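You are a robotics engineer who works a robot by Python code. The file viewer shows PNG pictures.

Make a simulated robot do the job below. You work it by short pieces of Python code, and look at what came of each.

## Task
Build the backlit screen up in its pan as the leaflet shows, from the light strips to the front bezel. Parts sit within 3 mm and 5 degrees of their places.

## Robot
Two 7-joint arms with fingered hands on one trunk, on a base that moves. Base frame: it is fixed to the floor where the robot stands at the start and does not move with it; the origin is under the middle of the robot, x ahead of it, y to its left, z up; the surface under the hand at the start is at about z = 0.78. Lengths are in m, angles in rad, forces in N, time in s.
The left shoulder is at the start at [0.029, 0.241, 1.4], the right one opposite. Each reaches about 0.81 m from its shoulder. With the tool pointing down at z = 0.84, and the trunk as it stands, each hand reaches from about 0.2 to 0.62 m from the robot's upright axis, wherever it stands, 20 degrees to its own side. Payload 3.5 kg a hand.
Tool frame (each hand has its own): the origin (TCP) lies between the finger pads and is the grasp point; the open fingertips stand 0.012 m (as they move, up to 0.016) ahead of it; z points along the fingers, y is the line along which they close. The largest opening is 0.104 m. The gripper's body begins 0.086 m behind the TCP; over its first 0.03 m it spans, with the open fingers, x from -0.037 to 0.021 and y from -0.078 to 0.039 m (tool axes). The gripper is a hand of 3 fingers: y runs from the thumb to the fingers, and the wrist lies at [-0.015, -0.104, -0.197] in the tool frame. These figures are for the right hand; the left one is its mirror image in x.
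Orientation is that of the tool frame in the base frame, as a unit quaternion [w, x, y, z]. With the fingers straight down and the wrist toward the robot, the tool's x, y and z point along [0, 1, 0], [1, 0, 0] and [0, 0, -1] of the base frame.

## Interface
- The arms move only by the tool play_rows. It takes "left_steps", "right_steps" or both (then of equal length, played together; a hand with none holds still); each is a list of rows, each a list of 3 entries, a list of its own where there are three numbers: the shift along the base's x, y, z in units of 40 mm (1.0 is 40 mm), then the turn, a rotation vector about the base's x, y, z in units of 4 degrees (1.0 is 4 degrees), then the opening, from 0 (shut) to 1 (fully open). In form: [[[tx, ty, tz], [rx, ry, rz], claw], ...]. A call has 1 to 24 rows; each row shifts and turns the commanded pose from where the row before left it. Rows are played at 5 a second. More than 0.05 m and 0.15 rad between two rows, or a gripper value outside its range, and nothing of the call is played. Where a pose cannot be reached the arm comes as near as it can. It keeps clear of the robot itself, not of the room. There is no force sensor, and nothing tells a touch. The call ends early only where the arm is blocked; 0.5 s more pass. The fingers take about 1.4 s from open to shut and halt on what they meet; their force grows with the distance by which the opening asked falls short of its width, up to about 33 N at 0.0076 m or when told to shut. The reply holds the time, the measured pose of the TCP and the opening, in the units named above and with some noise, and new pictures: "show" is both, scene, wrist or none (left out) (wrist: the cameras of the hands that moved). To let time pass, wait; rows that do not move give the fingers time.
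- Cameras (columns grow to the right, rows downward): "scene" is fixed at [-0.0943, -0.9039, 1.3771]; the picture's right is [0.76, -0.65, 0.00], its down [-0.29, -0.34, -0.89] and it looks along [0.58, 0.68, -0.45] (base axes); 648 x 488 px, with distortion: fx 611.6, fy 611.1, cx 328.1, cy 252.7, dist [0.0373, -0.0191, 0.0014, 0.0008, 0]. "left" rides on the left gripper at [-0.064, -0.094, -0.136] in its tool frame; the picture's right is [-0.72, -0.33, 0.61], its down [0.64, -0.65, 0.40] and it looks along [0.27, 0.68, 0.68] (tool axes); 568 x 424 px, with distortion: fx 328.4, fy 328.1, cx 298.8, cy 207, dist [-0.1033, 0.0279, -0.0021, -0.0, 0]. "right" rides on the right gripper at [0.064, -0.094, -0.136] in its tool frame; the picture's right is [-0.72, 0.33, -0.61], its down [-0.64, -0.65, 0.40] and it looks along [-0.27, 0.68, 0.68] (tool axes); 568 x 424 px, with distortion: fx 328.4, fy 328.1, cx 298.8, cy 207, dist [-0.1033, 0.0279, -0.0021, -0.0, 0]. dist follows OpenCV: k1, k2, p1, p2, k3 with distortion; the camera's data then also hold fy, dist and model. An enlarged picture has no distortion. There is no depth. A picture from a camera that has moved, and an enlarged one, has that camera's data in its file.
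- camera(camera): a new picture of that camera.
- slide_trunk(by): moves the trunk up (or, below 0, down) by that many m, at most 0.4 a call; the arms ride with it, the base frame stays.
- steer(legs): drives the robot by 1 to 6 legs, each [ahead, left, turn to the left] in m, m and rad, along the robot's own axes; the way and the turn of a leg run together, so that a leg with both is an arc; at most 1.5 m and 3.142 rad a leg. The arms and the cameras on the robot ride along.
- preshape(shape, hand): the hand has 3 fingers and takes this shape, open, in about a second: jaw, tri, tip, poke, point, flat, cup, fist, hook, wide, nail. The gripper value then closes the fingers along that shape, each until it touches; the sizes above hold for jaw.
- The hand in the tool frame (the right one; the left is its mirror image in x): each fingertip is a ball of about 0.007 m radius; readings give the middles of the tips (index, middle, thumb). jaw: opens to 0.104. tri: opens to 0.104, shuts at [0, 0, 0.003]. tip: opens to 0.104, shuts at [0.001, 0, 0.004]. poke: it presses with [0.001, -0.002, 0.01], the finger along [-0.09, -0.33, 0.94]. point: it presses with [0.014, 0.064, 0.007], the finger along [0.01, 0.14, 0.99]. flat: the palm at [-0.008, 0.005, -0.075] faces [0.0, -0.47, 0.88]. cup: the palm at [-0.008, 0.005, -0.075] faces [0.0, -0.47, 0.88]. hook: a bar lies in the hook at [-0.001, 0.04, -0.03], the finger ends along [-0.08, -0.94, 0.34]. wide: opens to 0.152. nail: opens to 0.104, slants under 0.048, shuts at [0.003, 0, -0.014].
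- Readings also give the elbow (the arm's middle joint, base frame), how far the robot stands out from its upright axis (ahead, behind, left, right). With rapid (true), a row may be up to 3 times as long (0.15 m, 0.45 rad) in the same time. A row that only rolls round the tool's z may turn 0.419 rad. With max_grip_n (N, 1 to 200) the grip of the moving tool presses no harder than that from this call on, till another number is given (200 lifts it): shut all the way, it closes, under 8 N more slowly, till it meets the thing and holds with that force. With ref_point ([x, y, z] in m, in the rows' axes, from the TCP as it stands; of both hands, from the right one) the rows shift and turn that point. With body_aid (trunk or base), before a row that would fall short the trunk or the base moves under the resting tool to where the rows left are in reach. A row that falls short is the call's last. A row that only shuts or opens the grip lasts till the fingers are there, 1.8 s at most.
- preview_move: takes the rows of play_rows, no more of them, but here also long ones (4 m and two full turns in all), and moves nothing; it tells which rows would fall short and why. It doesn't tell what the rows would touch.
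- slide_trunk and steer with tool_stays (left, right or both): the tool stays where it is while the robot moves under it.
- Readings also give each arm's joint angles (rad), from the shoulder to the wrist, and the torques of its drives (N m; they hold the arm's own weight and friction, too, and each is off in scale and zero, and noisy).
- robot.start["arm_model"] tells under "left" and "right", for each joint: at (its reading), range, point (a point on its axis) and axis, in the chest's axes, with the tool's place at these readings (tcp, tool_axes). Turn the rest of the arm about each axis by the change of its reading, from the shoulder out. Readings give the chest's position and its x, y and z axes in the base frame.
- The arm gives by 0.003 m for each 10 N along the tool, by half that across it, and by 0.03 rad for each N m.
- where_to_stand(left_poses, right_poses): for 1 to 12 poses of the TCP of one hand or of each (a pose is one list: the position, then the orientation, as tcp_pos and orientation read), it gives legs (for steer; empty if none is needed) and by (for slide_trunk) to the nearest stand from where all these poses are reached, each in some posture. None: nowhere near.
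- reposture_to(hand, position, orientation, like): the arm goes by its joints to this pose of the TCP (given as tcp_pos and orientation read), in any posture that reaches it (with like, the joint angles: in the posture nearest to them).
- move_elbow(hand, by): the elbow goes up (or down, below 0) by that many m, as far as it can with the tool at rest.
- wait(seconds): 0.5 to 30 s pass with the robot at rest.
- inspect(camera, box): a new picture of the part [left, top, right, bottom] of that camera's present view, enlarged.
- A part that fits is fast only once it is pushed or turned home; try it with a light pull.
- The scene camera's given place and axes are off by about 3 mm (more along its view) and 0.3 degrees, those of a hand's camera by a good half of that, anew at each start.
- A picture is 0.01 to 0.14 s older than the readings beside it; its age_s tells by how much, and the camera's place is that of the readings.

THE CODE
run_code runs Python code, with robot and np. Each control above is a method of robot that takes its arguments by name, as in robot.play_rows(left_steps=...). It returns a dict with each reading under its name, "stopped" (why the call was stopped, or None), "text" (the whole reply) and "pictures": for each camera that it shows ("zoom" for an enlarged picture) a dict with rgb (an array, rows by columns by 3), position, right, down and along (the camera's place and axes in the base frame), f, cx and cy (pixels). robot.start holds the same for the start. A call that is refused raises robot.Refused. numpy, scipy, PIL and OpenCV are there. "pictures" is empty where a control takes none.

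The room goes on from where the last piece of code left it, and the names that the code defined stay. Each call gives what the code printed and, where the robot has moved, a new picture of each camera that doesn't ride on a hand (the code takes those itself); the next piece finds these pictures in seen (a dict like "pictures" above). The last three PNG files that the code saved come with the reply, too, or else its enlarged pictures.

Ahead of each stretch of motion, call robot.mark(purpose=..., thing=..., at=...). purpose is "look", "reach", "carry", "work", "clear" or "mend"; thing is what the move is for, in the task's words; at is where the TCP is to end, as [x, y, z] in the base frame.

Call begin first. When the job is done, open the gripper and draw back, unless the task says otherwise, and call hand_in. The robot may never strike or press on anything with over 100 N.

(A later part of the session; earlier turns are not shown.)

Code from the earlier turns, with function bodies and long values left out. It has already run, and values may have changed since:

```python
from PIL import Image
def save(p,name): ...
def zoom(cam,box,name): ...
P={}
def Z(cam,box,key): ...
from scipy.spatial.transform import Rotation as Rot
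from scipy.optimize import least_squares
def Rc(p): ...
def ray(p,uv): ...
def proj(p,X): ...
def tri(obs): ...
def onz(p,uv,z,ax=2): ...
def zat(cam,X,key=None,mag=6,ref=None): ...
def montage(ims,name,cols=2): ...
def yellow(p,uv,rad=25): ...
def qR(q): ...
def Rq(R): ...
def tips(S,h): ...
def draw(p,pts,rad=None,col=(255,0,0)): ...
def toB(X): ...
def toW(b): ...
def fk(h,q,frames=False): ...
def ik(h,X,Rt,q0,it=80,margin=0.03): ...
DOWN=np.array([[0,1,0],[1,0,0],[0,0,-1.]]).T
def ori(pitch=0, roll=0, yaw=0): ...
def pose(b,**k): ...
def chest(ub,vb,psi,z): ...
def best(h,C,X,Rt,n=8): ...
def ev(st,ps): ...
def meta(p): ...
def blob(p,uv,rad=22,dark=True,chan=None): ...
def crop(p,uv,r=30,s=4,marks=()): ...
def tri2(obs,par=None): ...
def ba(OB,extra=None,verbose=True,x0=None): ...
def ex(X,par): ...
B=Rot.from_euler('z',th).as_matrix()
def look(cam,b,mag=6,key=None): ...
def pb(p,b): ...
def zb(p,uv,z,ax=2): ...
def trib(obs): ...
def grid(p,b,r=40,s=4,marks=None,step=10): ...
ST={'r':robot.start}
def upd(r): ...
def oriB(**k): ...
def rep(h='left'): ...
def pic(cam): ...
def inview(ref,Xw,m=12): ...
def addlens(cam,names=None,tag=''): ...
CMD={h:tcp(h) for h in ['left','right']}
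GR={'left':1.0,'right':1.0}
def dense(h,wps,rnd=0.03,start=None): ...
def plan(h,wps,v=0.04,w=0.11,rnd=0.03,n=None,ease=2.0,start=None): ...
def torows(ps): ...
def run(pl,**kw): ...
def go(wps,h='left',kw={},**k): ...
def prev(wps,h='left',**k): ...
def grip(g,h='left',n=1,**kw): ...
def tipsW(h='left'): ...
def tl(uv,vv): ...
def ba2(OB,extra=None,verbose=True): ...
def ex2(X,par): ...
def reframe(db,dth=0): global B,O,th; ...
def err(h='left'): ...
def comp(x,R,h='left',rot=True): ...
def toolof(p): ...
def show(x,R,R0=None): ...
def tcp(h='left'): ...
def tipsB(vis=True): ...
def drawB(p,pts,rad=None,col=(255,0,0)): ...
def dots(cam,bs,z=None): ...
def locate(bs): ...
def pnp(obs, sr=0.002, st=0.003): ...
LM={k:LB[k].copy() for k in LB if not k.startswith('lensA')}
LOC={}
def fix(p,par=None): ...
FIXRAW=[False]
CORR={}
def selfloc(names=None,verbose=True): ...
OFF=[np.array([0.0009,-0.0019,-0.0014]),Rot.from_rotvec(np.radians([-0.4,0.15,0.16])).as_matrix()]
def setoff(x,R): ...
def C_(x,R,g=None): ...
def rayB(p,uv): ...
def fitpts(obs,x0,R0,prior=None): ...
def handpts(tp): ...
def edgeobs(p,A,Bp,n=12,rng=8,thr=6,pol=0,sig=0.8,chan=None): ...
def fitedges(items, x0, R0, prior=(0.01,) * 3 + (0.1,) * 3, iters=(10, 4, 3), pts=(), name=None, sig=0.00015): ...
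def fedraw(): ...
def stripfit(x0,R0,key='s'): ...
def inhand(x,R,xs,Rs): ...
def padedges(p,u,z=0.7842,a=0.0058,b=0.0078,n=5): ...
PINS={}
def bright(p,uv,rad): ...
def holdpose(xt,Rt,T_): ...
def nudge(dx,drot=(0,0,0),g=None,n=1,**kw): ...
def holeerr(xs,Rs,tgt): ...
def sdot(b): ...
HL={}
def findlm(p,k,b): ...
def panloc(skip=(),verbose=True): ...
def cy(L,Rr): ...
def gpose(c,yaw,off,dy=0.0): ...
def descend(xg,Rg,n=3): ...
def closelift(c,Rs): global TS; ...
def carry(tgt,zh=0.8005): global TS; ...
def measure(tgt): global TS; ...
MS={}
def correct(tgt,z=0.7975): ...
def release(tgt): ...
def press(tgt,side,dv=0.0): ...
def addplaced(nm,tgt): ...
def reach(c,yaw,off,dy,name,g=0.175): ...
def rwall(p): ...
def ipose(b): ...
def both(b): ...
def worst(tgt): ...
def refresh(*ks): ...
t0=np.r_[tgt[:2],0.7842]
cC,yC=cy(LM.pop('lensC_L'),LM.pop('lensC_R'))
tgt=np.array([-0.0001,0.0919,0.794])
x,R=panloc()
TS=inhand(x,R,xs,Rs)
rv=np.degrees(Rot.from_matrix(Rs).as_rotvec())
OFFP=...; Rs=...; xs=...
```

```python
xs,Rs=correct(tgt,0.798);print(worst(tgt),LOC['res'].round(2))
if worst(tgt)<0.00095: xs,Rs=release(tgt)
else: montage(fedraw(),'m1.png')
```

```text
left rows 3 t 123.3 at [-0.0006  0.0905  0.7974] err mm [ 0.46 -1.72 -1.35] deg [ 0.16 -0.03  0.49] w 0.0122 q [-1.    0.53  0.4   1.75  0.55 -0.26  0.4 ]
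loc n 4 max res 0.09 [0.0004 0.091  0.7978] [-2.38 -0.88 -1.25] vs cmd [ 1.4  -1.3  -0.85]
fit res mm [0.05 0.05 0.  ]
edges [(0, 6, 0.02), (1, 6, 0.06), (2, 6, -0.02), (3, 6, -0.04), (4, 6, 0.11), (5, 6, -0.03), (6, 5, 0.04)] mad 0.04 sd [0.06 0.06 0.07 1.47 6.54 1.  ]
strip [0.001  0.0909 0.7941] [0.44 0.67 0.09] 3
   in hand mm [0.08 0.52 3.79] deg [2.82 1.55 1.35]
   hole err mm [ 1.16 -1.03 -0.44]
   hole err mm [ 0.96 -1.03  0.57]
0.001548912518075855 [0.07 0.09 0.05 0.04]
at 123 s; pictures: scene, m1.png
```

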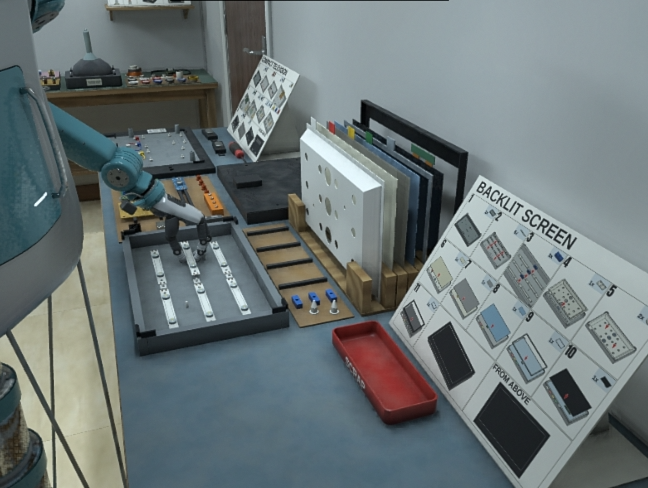

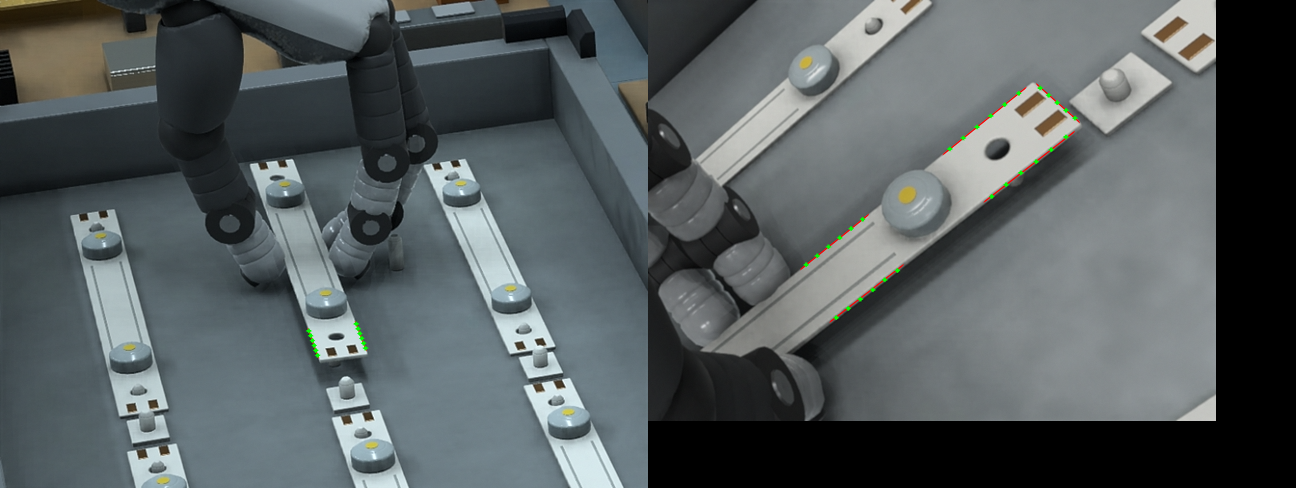

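```python
r=nudge([-0.0011,0.0011,0],n=2);xs,Rs=measure(tgt);print(worst(tgt))
if worst(tgt)<0.00095: xs,Rs=release(tgt)
else: montage(fedraw(),'m1.png')
```

```text
left rows 2 t 124.0 at [-0.0007  0.0919  0.7968] err mm [ 1.4  -1.43 -1.92] deg [0.11 0.04 0.39] w 0.0122 q [-1.    0.53  0.4   1.75  0.55 -0.26  0.4 ]
loc n 4 max res 0.1 [-0.0009  0.0916  0.7978] [-2.43 -0.84 -1.24] vs cmd [ 1.21 -1.72 -0.92]
fit res mm [0.02 0.02 0.  ]
edges [(0, 6, 0.01), (1, 6, 0.06), (2, 6, 0.02), (3, 6, -0.03), (4, 6, 0.11), (5, 6, -0.04), (6, 5, 0.03)] mad 0.04 sd [0.06 0.06 0.07 1.44 6.79 0.99]
strip [-0.0003  0.0916  0.7939] [0.39 0.78 0.12] 3
   in hand mm [0.09 0.55 3.86] deg [2.8  1.62 1.37]
   hole err mm [-0.08 -0.34 -0.5 ]
   hole err mm [-0.34 -0.34  0.37]
0.00047966211866225277
left rows 1 t 125.2 at [-0.0007  0.0918  0.7969] err mm [ 1.43 -1.53 -1.82] deg [0.1  0.04 0.4 ] w 0.0168 q [-1.    0.53  0.4   1.75  0.55 -0.26  0.4 ]
loc n 4 max res 0.1 [-0.0009  0.0916  0.7979] [-2.42 -0.84 -1.23] vs cmd [ 1.2  -1.76 -0.84]
fit res mm [0.06 0.06 0.  ]
edges [(0, 6, -0.01), (1, 6, 0.13), (2, 6, -0.05), (3, 6, -0.0), (4, 6, -0.08), (5, 6, -0.07), (6, 5, 0.08)] mad 0.06 sd [0.08 0.07 0.09 1.87 6.7  1.22]
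strip [0.     0.0916 0.7843] [-0.27  0.52 -0.42] 3
   hole err mm [-0.36 -0.28  0.38]
   hole err mm [ 0.59 -0.28 -0.24]
at 125 s; pictures: scene, m1.png
```

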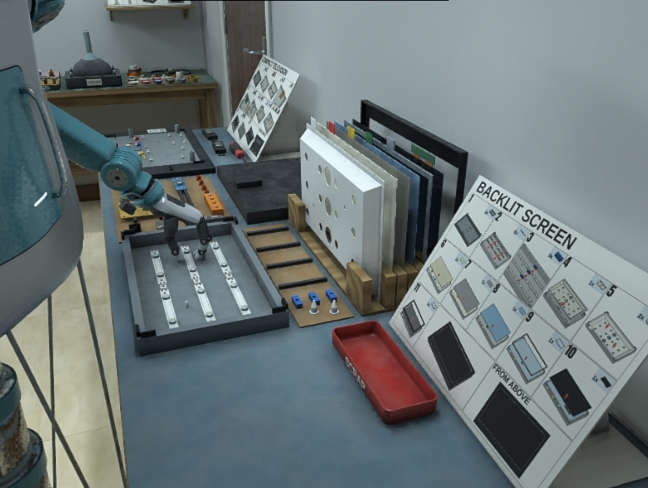

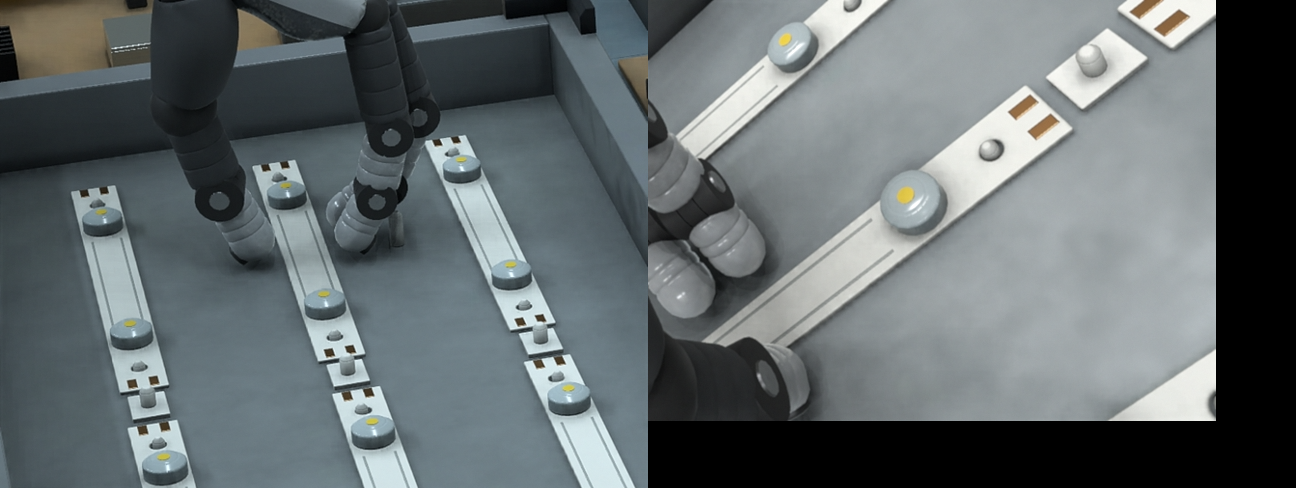

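```python
x,R=press(tgt,-1,-0.002)
addplaced('midL',tgt);refresh(*list(LM))
ZB=0.7971
def bpose(c,dy=0.0,yaw=0):
    Rg=oriB(pitch=1.5,yaw=yaw);return np.r_[c[:2],ZB]+[dy-0.0004,-0.0012,0],Rg
xg,Rg=bpose(HL['br0'],0.0006);g=0.135
robot.mark(purpose='reach',thing='first bridge',at=[float(a) for a in toW(xg)])
w1=C_([x[0],x[1],0.84],R,0.16);OFF[0]=np.array([0.0006,-0.0016,-0.0012]);OFF[1]=Rot.from_rotvec(np.radians([-0.1,0.0,0.1])).as_matrix()
r=go([w1,C_([xg[0]+0.001,xg[1],0.84],Rg,g),C_(xg+[0.001,0,0.017],Rg,g)],v=0.04,rnd=0.012)
x,R=panloc();print(r['left_fingertips'],((x-xg)*1000).round(2))
p=look('scene',x,key='a');montage([p,pic('left')],'m1.png')
```

```text
left rows 4 t 126.5 at [-0.0168  0.0883  0.7992] err mm [ 2.   -3.39  1.6 ] deg [-0.34 -0.28  0.16] w 0.0165 q [-1.01  0.53  0.42  1.82  0.53 -0.44  0.43]
loc n 4 max res 0.09 [-0.0164  0.0894  0.7987] [-0.43  5.69 -0.26] vs cmd [ 2.37 -2.25  1.04]
midL_L [0.0002 0.1365 0.7909]
midL_R [-0.0002  0.0465  0.7909]
farR_L [ 0.0645 -0.047   0.7909]
farR_R [ 0.0648 -0.1371  0.7909]
midR_L [ 0.0004 -0.0472  0.7909]
midR_R [ 0.0002 -0.1372  0.7909]
nearR_L [-0.0655 -0.0474  0.7909]
nearR_R [-0.065  -0.1373  0.7909]
farL_L [0.0644 0.1365 0.7909]
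farL_R [0.0645 0.0466 0.7909]
nearL_R [-0.0652  0.047   0.7909]
midL_L [0.0002 0.1365 0.7909]
midL_R [-0.0003  0.0465  0.7909]
left rows 12 t 129.3 at [ 0.1629 -0.1539  0.8142] err mm [ 1.42 -1.82 -1.13] deg [0.06 0.19 0.29] w 0.019 q [-0.16  0.31  0.04  1.75 -0.07 -0.98  0.64]
TOO FEW landmarks ['br0']
[[-0.0065, 0.016, 0.0038], [0.0096, 0.0148, 0.0036], [-0.0001, -0.0154, 0.0022]] [ 1.82 -0.22 17.07]
at 129 s; pictures: scene, m1.png
```

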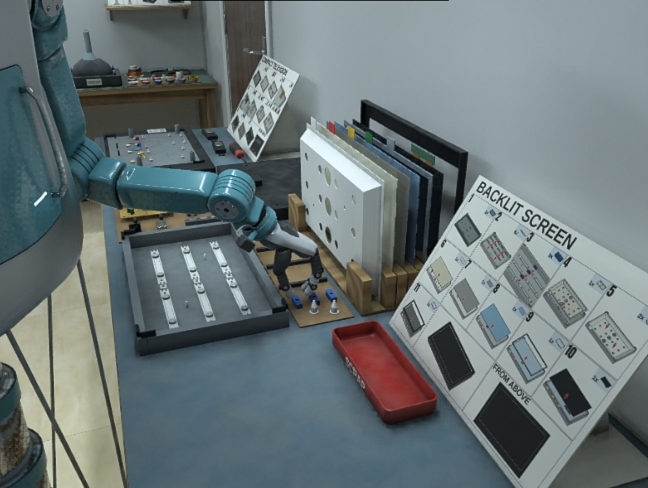

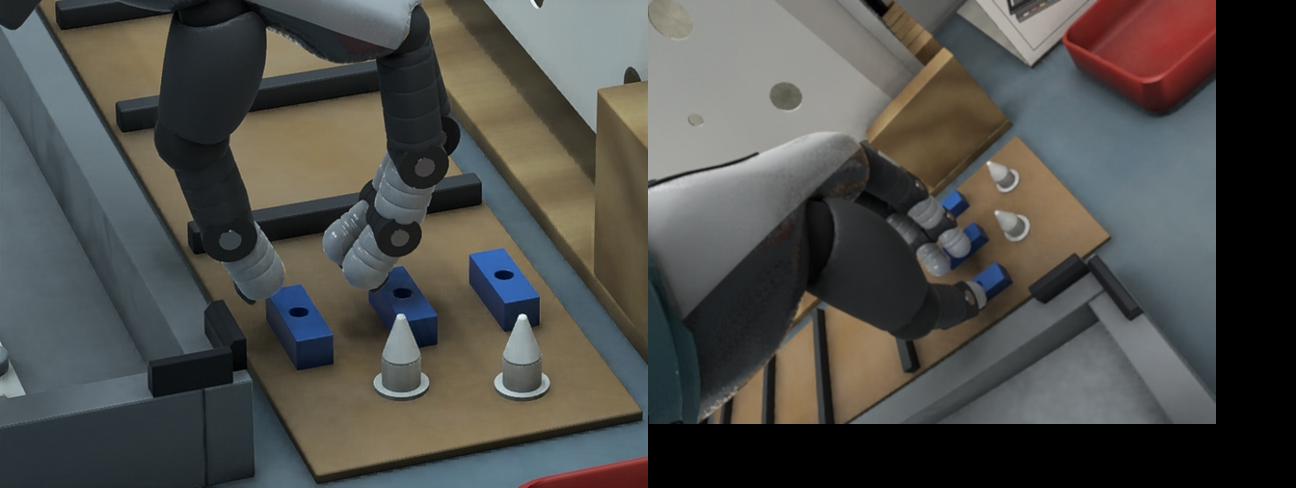

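```python
for k,uv in(('tp1',(304.6,256.3)),('tp2',(304.6,256.3))):
    b=[0.1825,-0.188,0.8078] if k=='tp1' else [0.2169,-0.2005,0.8078]
    p=look('scene',b);PINS[k]=zb(p,uv,0.8076);print(k,PINS[k])
def pnp(obs,sr=0.0012,st=0.0008,t0=np.zeros(3)):
    q=[fix(o[0]) for o in obs];c=np.array(q[0]['position']);d=np.array([ray(a,o[1])[1] for a,o in zip(q,obs)]);Xs=np.array([o[2] for o in obs])
    def f(x):
        dd=Rot.from_rotvec(x[3:]).apply(d);return np.r_[(np.cross(Xs-c-x[:3],dd)/0.00012).ravel(),(x[:3]-t0)/st,x[3:]/sr]
    s=least_squares(f,np.zeros(6),loss='soft_l1',f_scale=2,x_scale=1e-3)
    res=np.linalg.norm(s.fun[:-6].reshape(-1,3),axis=1)*0.12
    x,R=toolof(obs[0][0]);dR=Rot.from_rotvec(s.x[3:]@B).as_matrix();cb=toB(c)
    return cb+s.x[:3]@B+dR@(x-cb),dR@R,res,s.x
def panloc(skip=(),verbose=True):
    FIXRAW[0]=True
    try:
        ref=pic('left');v=[];ims=[];nm=[];x,R=toolof(ref);t0=0.5*(np.array(ST['r']['left_tcp_pos'])-toW(x))
        for k,b in list(PINS.items())+list(LM.items())+list(HL.items()):
            if k in skip or (isinstance(k,tuple) and k[1]==0):continue
            Xw=toW(b)
            if not inview(ref,Xw):continue
            p=zat('left',Xw,ref=ref,mag=4 if k in HL else 6);uv=findlm(p,k,b)
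            if uv is not None:v.append((p,uv,Xw));nm.append(k);ims.append(crop(p,uv,50,2,[uv]))
        res=np.zeros(1)
        if len(v)==0:c=np.r_[t0,0,0,0];x=x+t0@B
        else:
            x,R,res,c=pnp(v,t0=t0)
            while res.max()>0.35 and len(v)>2:
                i=res.argmax();v.pop(i);nm.pop(i);x,R,res,c=pnp(v,t0=t0)
    finally:FIXRAW[0]=False
    CORR[tuple(ref['position'])]=c;LOC.update(x=x,R=R,c=c,ims=ims,n=len(v),res=res)
    if verbose:print('loc',nm if len(nm)<4 else len(nm),'max res',res.max().round(2),x,np.degrees(Rot.from_matrix(R@DOWN.T).as_rotvec()).round(2),'vs cmd',((x-CMD['left'][0])*1000).round(2))
    return x,R
HB=dict(HL);HL.clear()
x,R=panloc();print(((x-xg)*1000).round(2));montage(LOC['ims'],'m2.png',6)
t=x+np.array(ST['r']['left_fingertips'])@R.T
p=look('scene',t.mean(0),key='a');p2=dict(p);p2['rgb']=drawB(p,t,0.007);montage([grid(p2,t.mean(0),r=100,s=4,marks=[])],'m1.png',1)
```

```text
tp1 [ 0.1825 -0.188   0.8076]
tp2 [ 0.2169 -0.2004  0.8076]
loc ['tp1', 'tp2'] max res 0.07 [ 0.1637 -0.1539  0.8136] [ 0.15 -1.31  0.19] vs cmd [ 2.26 -1.89 -1.71]
[ 2.66 -0.29 16.49]
at 129 s; pictures: m2.png, m1.png
```

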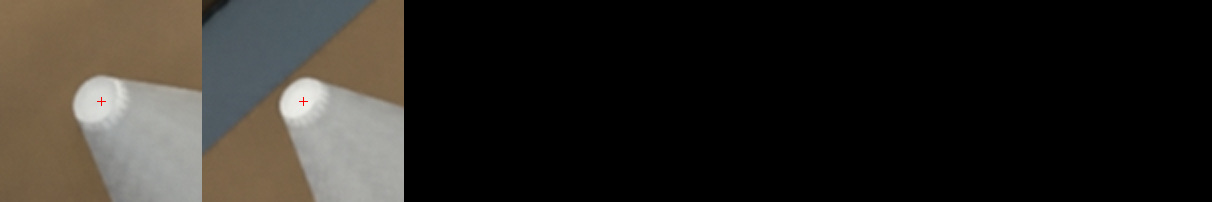

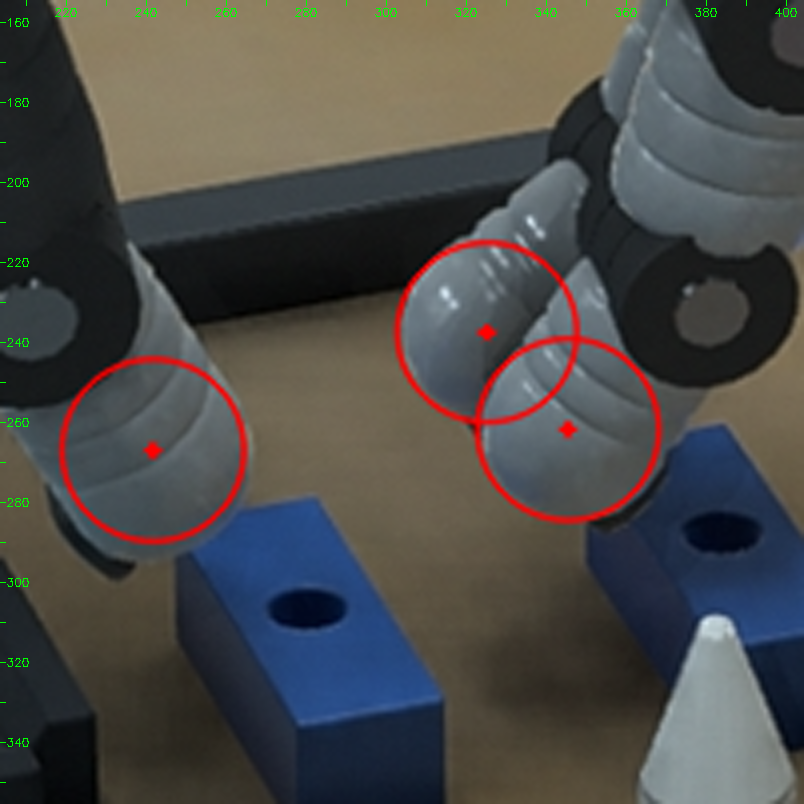

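```python
xg=xg+[0.0006,0,0];setoff(x,R);OFF[0]=np.array([0.0017,-0.0017,-0.0011])
r=go([C_(np.r_[xg[:2],0.809],Rg),C_(xg,Rg)],n=3,rnd=0.002);x,R=panloc();print(((x-xg)*1000).round(2),r['left_fingertips'])
p=look('scene',x,key='a');q=look('left',x,mag=4,key='b');montage([grid(p,x,r=110,s=3,marks=[]),q],'m2.png')
```

```text
left rows 3 t 130.4 at [ 0.1618 -0.1545  0.7966] err mm [ 1.79 -2.55 -1.65] deg [-0.09 -0.04  0.38] w 0.019 q [-0.16  0.29  0.03  1.7  -0.09 -0.91  0.65]
loc ['tp1', 'tp2'] max res 0.06 [ 0.1623 -0.1538  0.797 ] [-0.13 -1.75  0.09] vs cmd [ 2.36 -1.85 -1.22]
[ 0.66 -0.15 -0.12] [[-0.0065, 0.016, 0.0038], [0.0096, 0.0148, 0.0036], [-0.0001, -0.0154, 0.0022]]
at 130 s; pictures: scene, m2.png
```

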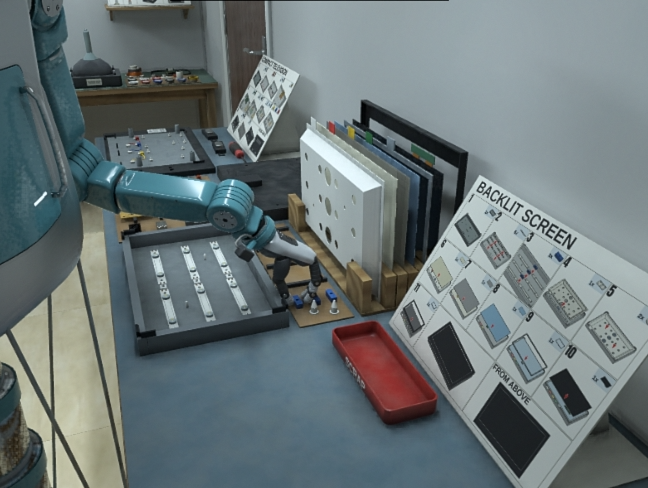

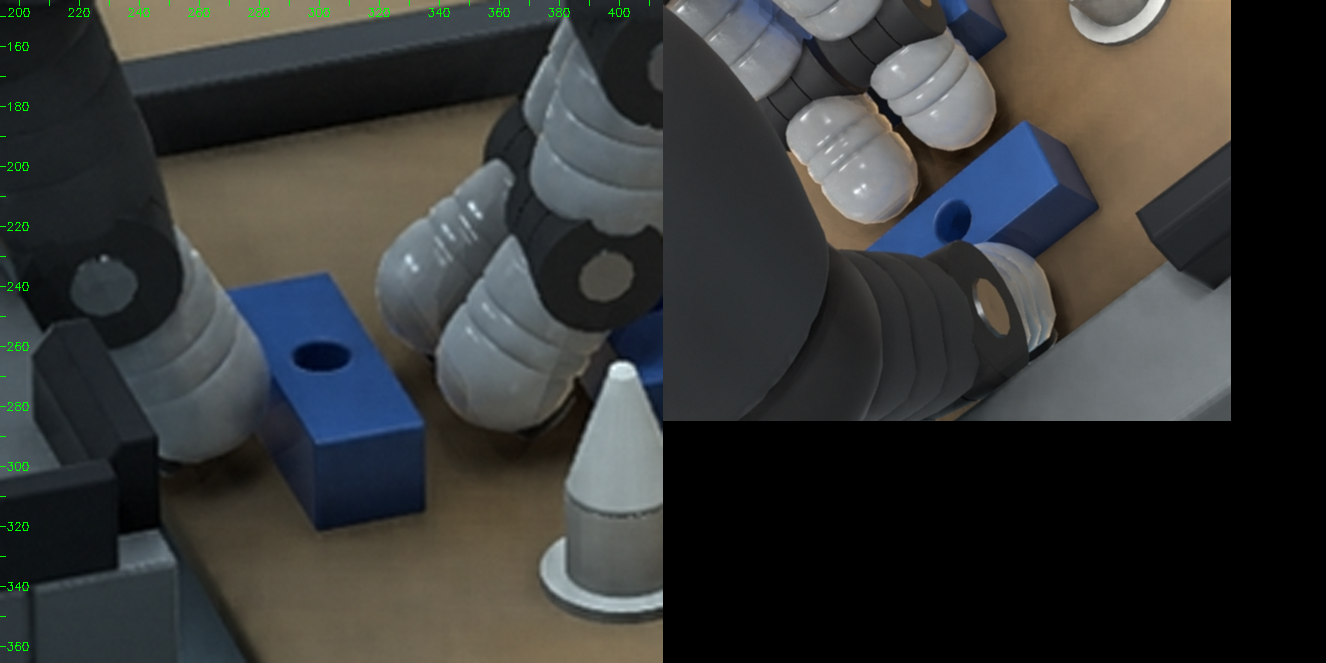

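```python
BH=0.0102
def bridgefit(x0,R0):
    a,b=0.0058,0.016
    pa=look('scene',x0,key='sa');pl=look('left',x0+R0@[0,-0.008,0],mag=5,key='sl');pts=[]
    uv=blob(pa,pb(pa,x0),24,chan=2)
    if uv is not None:
        pts.append((pa,uv,np.zeros(3)));o,d=rayB(pa,uv);x0=o+d*((x0-o)@d)
    it=[(pa,(-a+.001,-b,0),(a-.001,-b,0),5),(pa,(-a,-b,-.002),(-a,-b,-BH+.002),4),(pa,(a,-b,-.002),(a,-b,-BH+.002),4),(pa,(a,-b+.001,0),(a,-0.010,0),3),(pa,(-a,-b+.001,0),(-a,-0.008,0),4),(pa,(-a+.001,b,0),(a-.001,b,0),4)]
    it+=[(pl,(-a+.001,-b,0),(a-.001,-b,0),6),(pl,(a,-b+.001,0),(a,-0.011,0),4),(pl,(a,0.0,0),(a,0.005,0),4),(pl,(-a,-b+.001,0),(-a,-0.009,0),5),(pl,(-a,-b,-.002),(-a,-b,-BH+.002),5)]
    xs,Rs=fitedges(it,x0,R0,pts=pts,prior=(0.002,)*3+(0.1,0.1,0.1),iters=(14,7,4,3));print('bridge',xs,np.degrees(Rot.from_matrix(Rs).as_rotvec()).round(2),len(pts));return xs,Rs
xs,Rs=bridgefit(HB['br0'],np.eye(3))
x0,R0=CMD['left'];r=run({'left':[(x0,R0,GR['left']),(x0,R0,0.0)]},max_grip_n=1.5);print(r['left_fingertips'])
tgt=np.array([-0.0651,-0.0001,0.7843+BH])
robot.mark(purpose='carry',thing='first bridge',at=[float(a) for a in toW(tgt+[0,0,0.003])])
r=nudge([0,0,0.006],n=1)
x,R=panloc();xs,Rs=bridgefit(xs+[0,0,x[2]-0.797],Rs);TS=inhand(x,R,xs,Rs)
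montage(fedraw(),'m1.png')
```

```text
edges [(0, 5, 0.07), (2, 4, 0.06), (3, 3, -0.22), (4, 4, -0.05), (5, 4, 0.0), (6, 6, -0.03), (7, 4, 0.16), (8, 4, 0.08), (9, 3, 0.3), (10, 1, 0.01)] mad 0.07 sd [ 0.08  0.09  0.08  3.78 11.46  6.34]
bridge [ 0.1609 -0.1539  0.7942] [1.24 0.6  1.41] 1
left rows 1 t 135.7 at [ 0.1627 -0.1525  0.7971] err mm [ 2.76 -0.62 -1.06] deg [0.15 0.01 0.38] w 0.0189 q [-0.16  0.29  0.03  1.69 -0.09 -0.91  0.65]
[[-0.0065, 0.016, 0.0038], [0.011, 0.0147, 0.004], [0.0002, -0.0151, 0.003]]
left rows 1 t 136.3 at [ 0.1619 -0.1535  0.8016] err mm [ 1.93 -1.59 -2.65] deg [-0.07 -0.03  0.43] w 0.0191 q [-0.16  0.3   0.03  1.71 -0.09 -0.93  0.65]
loc ['tp1', 'tp2'] max res 0.08 [ 0.162  -0.1539  0.8016] [-0.13 -1.72  0.14] vs cmd [ 2.03 -1.97 -2.6 ]
edges [(0, 5, -0.08), (1, 1, -0.22), (2, 4, -0.05), (3, 3, -0.08), (4, 4, 0.03), (5, 3, -0.07), (6, 1, -0.02), (7, 3, -0.14), (8, 4, -0.03), (9, 4, -0.05), (10, 1, -0.13)] mad 0.05 sd [0.1  0.15 0.12 4.37 9.59 6.37]
bridge [ 0.1607 -0.1557  0.7955] [1.03 0.33 0.38] 1
   in hand mm [-1.77 -1.49  6.11] deg [1.16 2.05 0.22]
at 136 s; pictures: scene, m1.png
```

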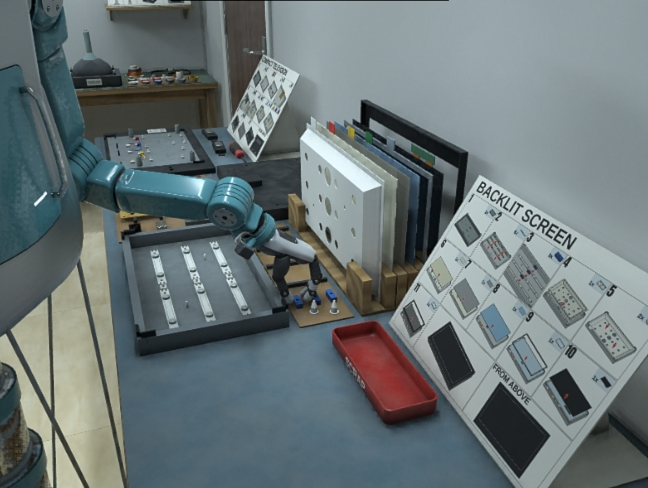

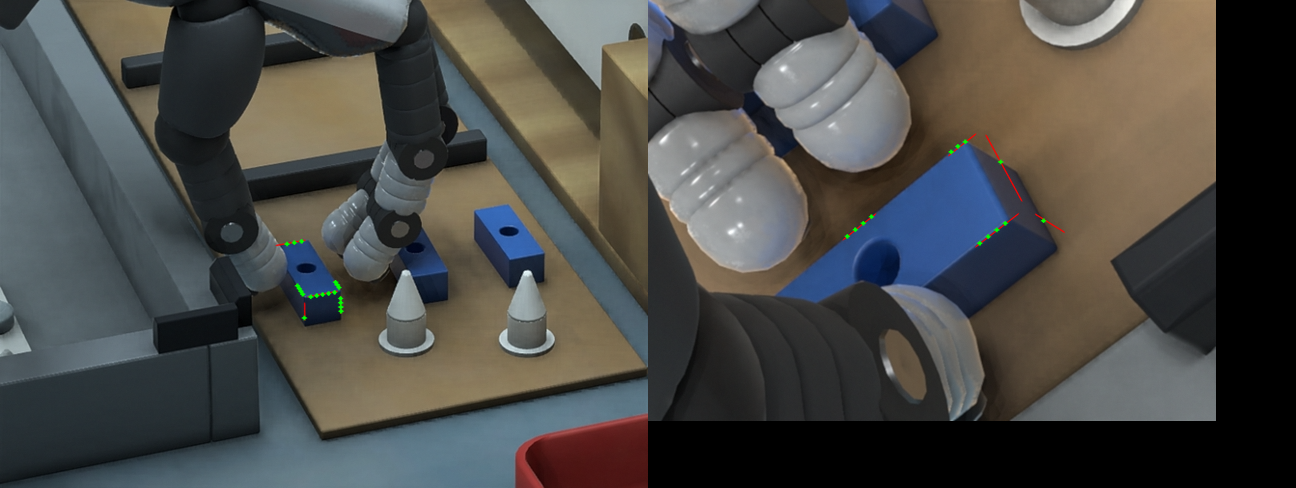

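```python
robot.mark(purpose='mend',thing='first bridge',at=[float(a) for a in toW(xg)])
x0,R0=CMD['left'];up=x0+[0,0,0.009]
r=run({'left':[(x0,R0,0.0),(up,R0,0.0),(up,R0,0.24)]},max_grip_n=6);print(r['left_fingertips'])
r=grip(0.135);print(r['left_fingertips'],r['left_grip_width'])
```

```text
left rows 2 t 137.3 at [ 0.1625 -0.152   0.8116] err mm [ 2.53 -0.06 -1.59] deg [-0.04 -0.1   0.39] w 0.0229 q [-0.17  0.3   0.04  1.75 -0.08 -0.96  0.64]
[[-0.0068, 0.019, 0.0034], [0.0105, 0.0208, 0.0043], [0.0004, -0.0195, 0.003]]
left rows 1 t 138.4 at [ 0.1625 -0.152   0.8115] err mm [ 2.54 -0.04 -1.68] deg [-0.03 -0.1   0.39] w 0.0166 q [-0.17  0.3   0.04  1.75 -0.08 -0.96  0.64]
[[-0.007, 0.0151, 0.0045], [0.0112, 0.0152, 0.0042], [-0.0001, -0.0148, 0.0018]] 0.0166
at 138 s; pictures: scene
```

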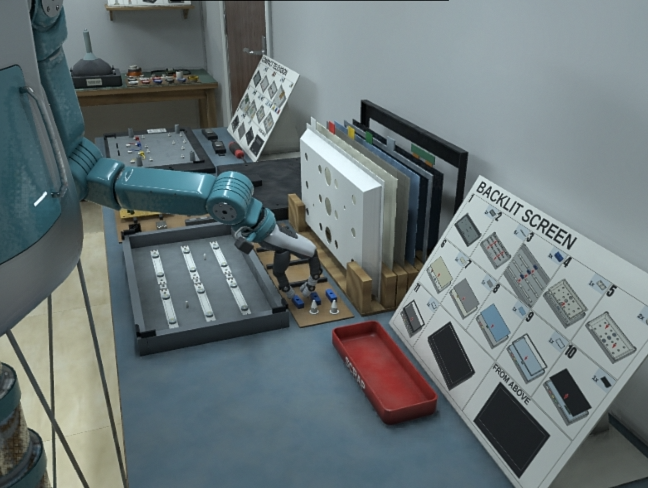

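```python
x,R=panloc();setoff(x,R);OFF[0][2]=-0.0016;xg[2]=0.7980
robot.mark(purpose='reach',thing='first bridge',at=[float(a) for a in toW(xg)])
r=go([C_(xg,Rg)],n=3);x,R=panloc();print(((x-xg)*1000).round(2))
r=grip(0.0,max_grip_n=2);print(r['left_fingertips'])
x,R=panloc()
p=look('scene',x,key='a');q=look('left',x,mag=4,key='b');montage([grid(p,x,r=110,s=3,marks=[]),q],'m2.png')
```

```text
loc ['tp1', 'tp2'] max res 0.09 [ 0.1625 -0.1532  0.8112] [-0.1  -1.78  0.09] vs cmd [ 2.48 -1.22 -1.96]
left rows 3 t 139.4 at [ 0.1599 -0.1535  0.7997] err mm [ 0.7  -1.1   0.14] deg [0.11 0.05 0.53] w 0.0126 q [-0.16  0.29  0.03  1.7  -0.09 -0.93  0.64]
loc ['tp1', 'tp2'] max res 0.09 [ 0.1608 -0.1541  0.7983] [ 0.14 -1.34  0.14] vs cmd [ 1.56 -1.7  -1.26]
[-0.92 -0.48  0.34]
left rows 1 t 140.3 at [ 0.1599 -0.1534  0.7999] err mm [ 0.68 -1.02  0.26] deg [0.09 0.09 0.53] w 0.0058 q [-0.16  0.29  0.03  1.7  -0.09 -0.93  0.64]
[[-0.0048, 0.0099, 0.0043], [0.0114, 0.0103, 0.0036], [0.0002, -0.0144, 0.003]]
loc ['tp1', 'tp2'] max res 0.07 [ 0.1607 -0.1541  0.7984] [ 0.12 -1.3   0.13] vs cmd [ 1.53 -1.73 -1.19]
at 140 s; pictures: scene, m2.png
```

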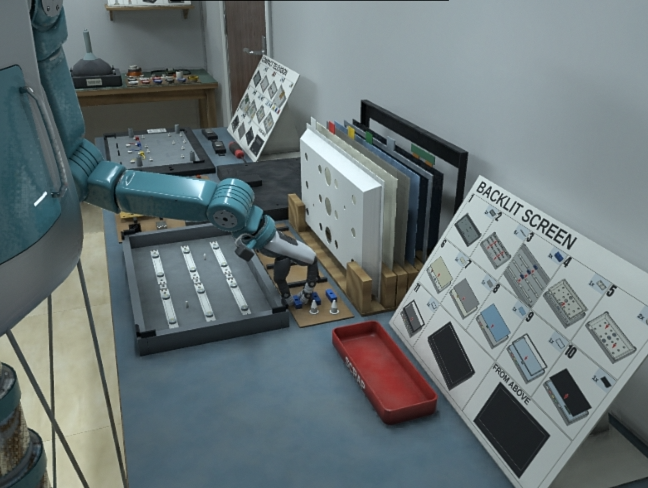

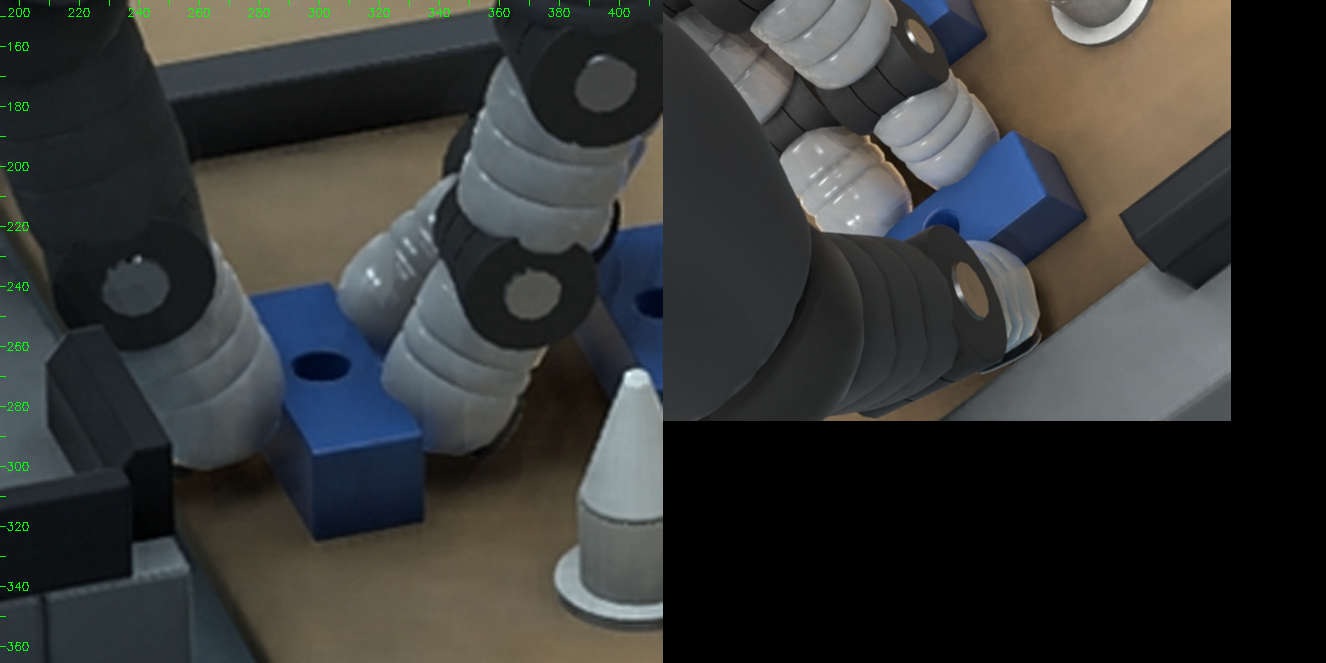

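```python
def bridgefit(x0,R0):
    a,b=0.0058,0.016
    pa=look('scene',x0,key='sa');pl=look('left',x0+R0@[0,-0.008,0],mag=4,key='sl');pts=[]
    uv=blob(pa,pb(pa,x0),24,chan=2)
    if uv is not None:
        pts.append((pa,uv,np.zeros(3)));x0=zb(pa,uv,x0[2])
    it=[(pa,(-a+.001,-b,0),(a-.001,-b,0),5,0,2),(pa,(-a,-b,-.002),(-a,-b,-BH+.002),4,0,1),(pa,(a,-b,-.003),(a,-b,-BH+.002),4,0,2),(pa,(-a,-b+.001,0),(-a,-0.008,0),4,0,2),(pa,(-a+.003,b,0),(a-.001,b,0),4)]
    it+=[(pl,(-a+.001,-b,0),(a-.001,-b,0),8,0,1.5),(pl,(a,-b+.0005,0),(a,-0.0125,0),3,0,2),(pl,(a,0.0,0),(a,0.003,0),3,0,2),(pl,(-a,-b+.001,0),(-a,-0.010,0),5,0,1.5)]
    xs,Rs=fitedges(it,x0,R0,pts=pts,prior=(0.002,)*3+(0.06,0.06,0.06),iters=(9,5,3));print('bridge',xs,np.degrees(Rot.from_matrix(Rs).as_rotvec()).round(2),len(pts));return xs,Rs
xs,Rs=bridgefit(np.array([0.1597,-0.1525,0.7936]),np.eye(3));TS=inhand(x,R,xs,Rs);im=fedraw()
robot.mark(purpose='carry',thing='first bridge',at=[float(a) for a in toW(tgt+[0,0,0.004])])
r=nudge([0.0005,0,0.007],n=1)
x,R=panloc();xs,Rs=bridgefit(x+R@TS[0],R@TS[1]);TS=inhand(x,R,xs,Rs)
montage(im+fedraw(),'m1.png')
```

```text
edges [(0, 5, -0.16), (1, 4, -0.38), (2, 4, 0.09), (3, 4, 0.15), (4, 4, -0.04), (5, 8, 0.03), (6, 3, -0.37), (7, 3, -0.07), (8, 5, -0.13)] mad 0.1 sd [ 0.12  0.09  0.1   4.58 11.35  7.97]
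bridge [ 0.1602 -0.1528  0.7938] [ 0.97  0.25 -1.21] 1
   in hand mm [ 1.36 -0.65  4.63] deg [ 0.84  1.55 -1.35]
left rows 1 t 140.9 at [ 0.1621 -0.1536  0.8049] err mm [ 2.43 -1.17 -1.66] deg [0.06 0.02 0.48] w 0.006 q [-0.16  0.3   0.04  1.73 -0.08 -0.95  0.64]
loc ['tp1', 'tp2'] max res 0.05 [ 0.1615 -0.1546  0.8046] [ 0.09 -1.37  0.08] vs cmd [ 1.83 -2.17 -1.99]
edges [(0, 5, -0.09), (1, 4, -0.21), (2, 4, 0.11), (3, 4, 0.17), (4, 4, -0.04), (5, 8, 0.03), (7, 3, -0.11), (8, 5, -0.28)] mad 0.12 sd [ 0.12  0.09  0.09  4.28 13.89  8.53]
bridge [ 0.161  -0.1533  0.8001] [ 1.75  0.03 -1.63] 1
   in hand mm [ 1.31 -0.62  4.47] deg [ 1.64  1.4  -1.74]
at 141 s; pictures: scene, m1.png
```

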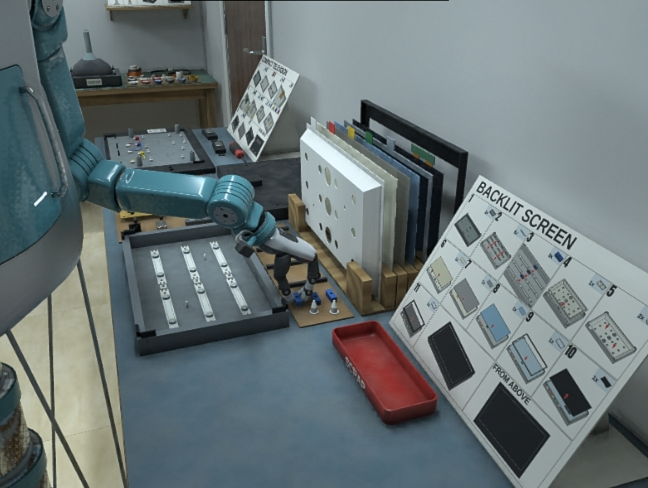

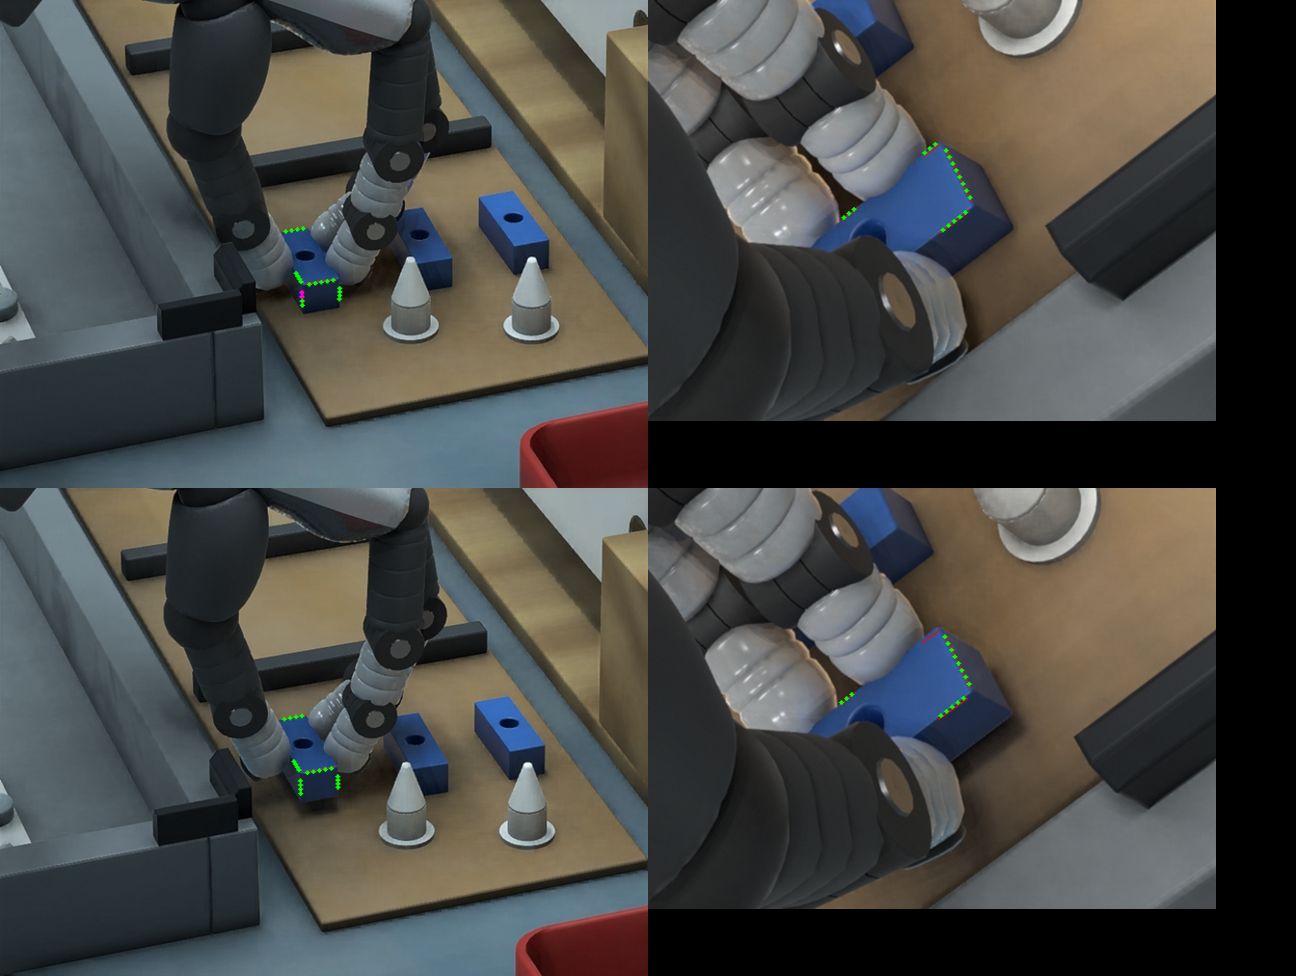

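```python
print(PINS,HB,tgt,OFF,OFFP,CMD['left'],GR,ZB,TS)
p=pic('scene');Image.fromarray(p['rgb']).resize((1296,976),Image.LANCZOS).save('s.png')
p=pic('left');Image.fromarray(p['rgb']).resize((1136,848),Image.LANCZOS).save('l.png')
```

```text
{(-0.065, 0): array([-0.0651, -0.0001,  0.7912]), (0, 0): array([-0.0001, -0.0001,  0.7912]), (0.065, 0): array([ 0.0649, -0.0001,  0.7912]), 'pL': array([0.0324, 0.0918, 0.7957]), 'pR': array([-0.0326, -0.092 ,  0.7957]), 'tp1': array([ 0.1825, -0.188 ,  0.8076]), 'tp2': array([ 0.2169, -0.2004,  0.8076])} {'br0': array([ 0.1609, -0.1524,  0.7936]), 'br1': array([ 0.1948, -0.1526,  0.7936]), 'br2': array([ 0.2289, -0.1525,  0.7936])} [-0.0651 -0.0001  0.7945] [array([ 0.0025, -0.0012, -0.0016]), array([[ 1.    , -0.0067, -0.0016],
       [ 0.0067,  1.    ,  0.0009],
       [ 0.0016, -0.0009,  1.    ]])] [ 0.0006 -0.0009 -0.0009] (array([ 0.1597, -0.1524,  0.8066]), array([[ 0.0067,  0.9997,  0.0246],
       [ 1.    , -0.0067,  0.0007],
       [ 0.0009,  0.0246, -0.9997]])) {'left': np.float64(0.0), 'right': np.float64(1.0)} 0.7971 (array([ 0.0013, -0.0006,  0.0045]), array([[-0.0299,  0.9991, -0.0289],
       [ 0.9992,  0.0306,  0.024 ],
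       [ 0.0248, -0.0282, -0.9993]]))
at 141 s; pictures: s.png, l.png
```

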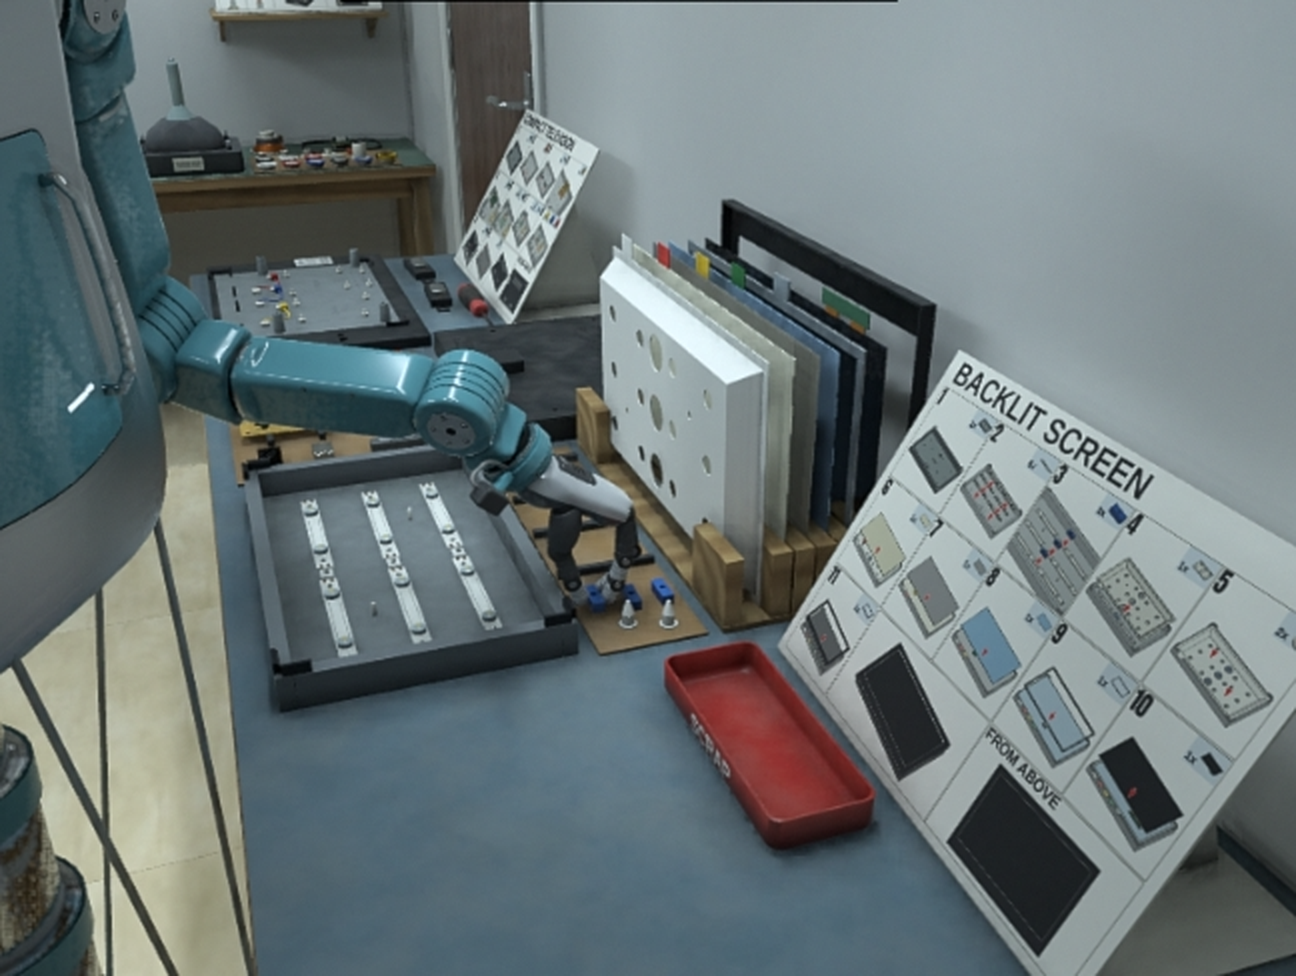

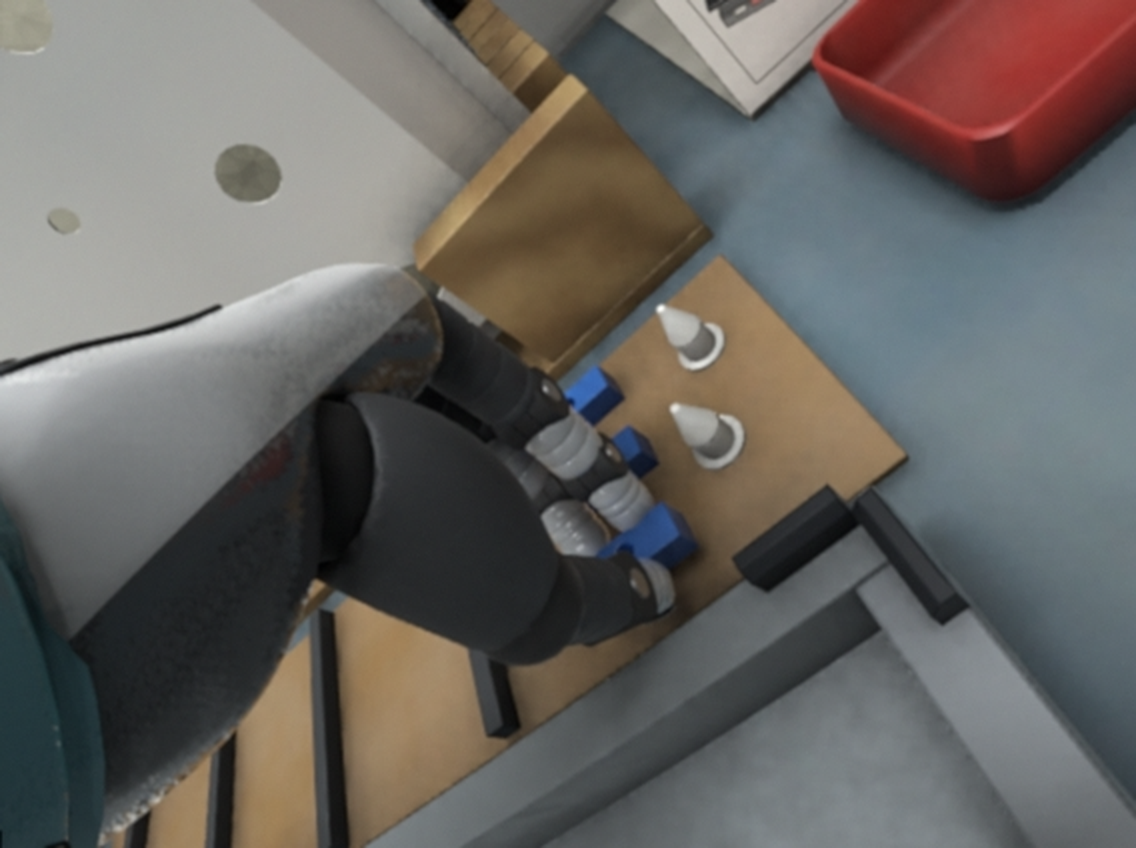

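```python
def bcarry(tgt,zh=0.8090,zc=0.842):
    x,R=LOC['x'],LOC['R'];setoff(x,R)
    xh,Rh=holdpose(tgt,np.eye(3),TS);xh[2]=zh
    w1=C_([x[0],x[1],zc],R);OFF[0]=OFFP.copy()
    go([w1,C_([xh[0],xh[1],zc],Rh),C_(xh,Rh)],v=0.03,rnd=0.016)
def bmeasure(tgt):
    global TS
    x,R=panloc(skip=[k for k in PINS if isinstance(k,tuple)]);xs,Rs=bridgefit(x+R@TS[0],R@TS[1]);TS=inhand(x,R,xs,Rs);MS.update(xs=xs,Rs=Rs)
    bot=xs+Rs@[0,0,-BH];print('bottom hole err mm',((bot-np.r_[tgt[:2],0.7843])*1000).round(2));montage(fedraw(),'m1.png');return xs,Rs
robot.mark(purpose='carry',thing='bridge',at=[float(a) for a in toW([-0.065,0,0.799])])
bcarry(tgt);bmeasure(tgt)
```

```text
left rows 13 t 143.8 at [-0.0647 -0.0012  0.8089] err mm [ 0.41 -0.82 -1.03] deg [-0.28  0.27  0.35] w 0.006 q [-1.04  0.21  0.3   2.05 -0.   -0.42  0.68]
loc 8 max res 0.25 [-0.064  -0.0016  0.8086] [-1.99 -1.22  1.46] vs cmd [ 1.2  -1.21 -1.27]
edges [(0, 5, -0.13), (1, 3, -0.34), (2, 4, 0.01), (3, 4, 0.07), (4, 4, -0.0), (5, 8, 0.02), (6, 3, -0.29), (7, 3, -0.01), (8, 5, -0.08)] mad 0.06 sd [ 0.1   0.08  0.08  4.01 10.61  7.12]
bridge [-0.0644 -0.0003  0.8039] [-0.62 -0.35  0.15] 0
   in hand mm [ 1.41 -0.53  4.63] deg [ 1.37  0.87 -1.31]
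bottom hole err mm [ 0.75 -0.34  9.45]
at 144 s; pictures: scene, m1.png
```

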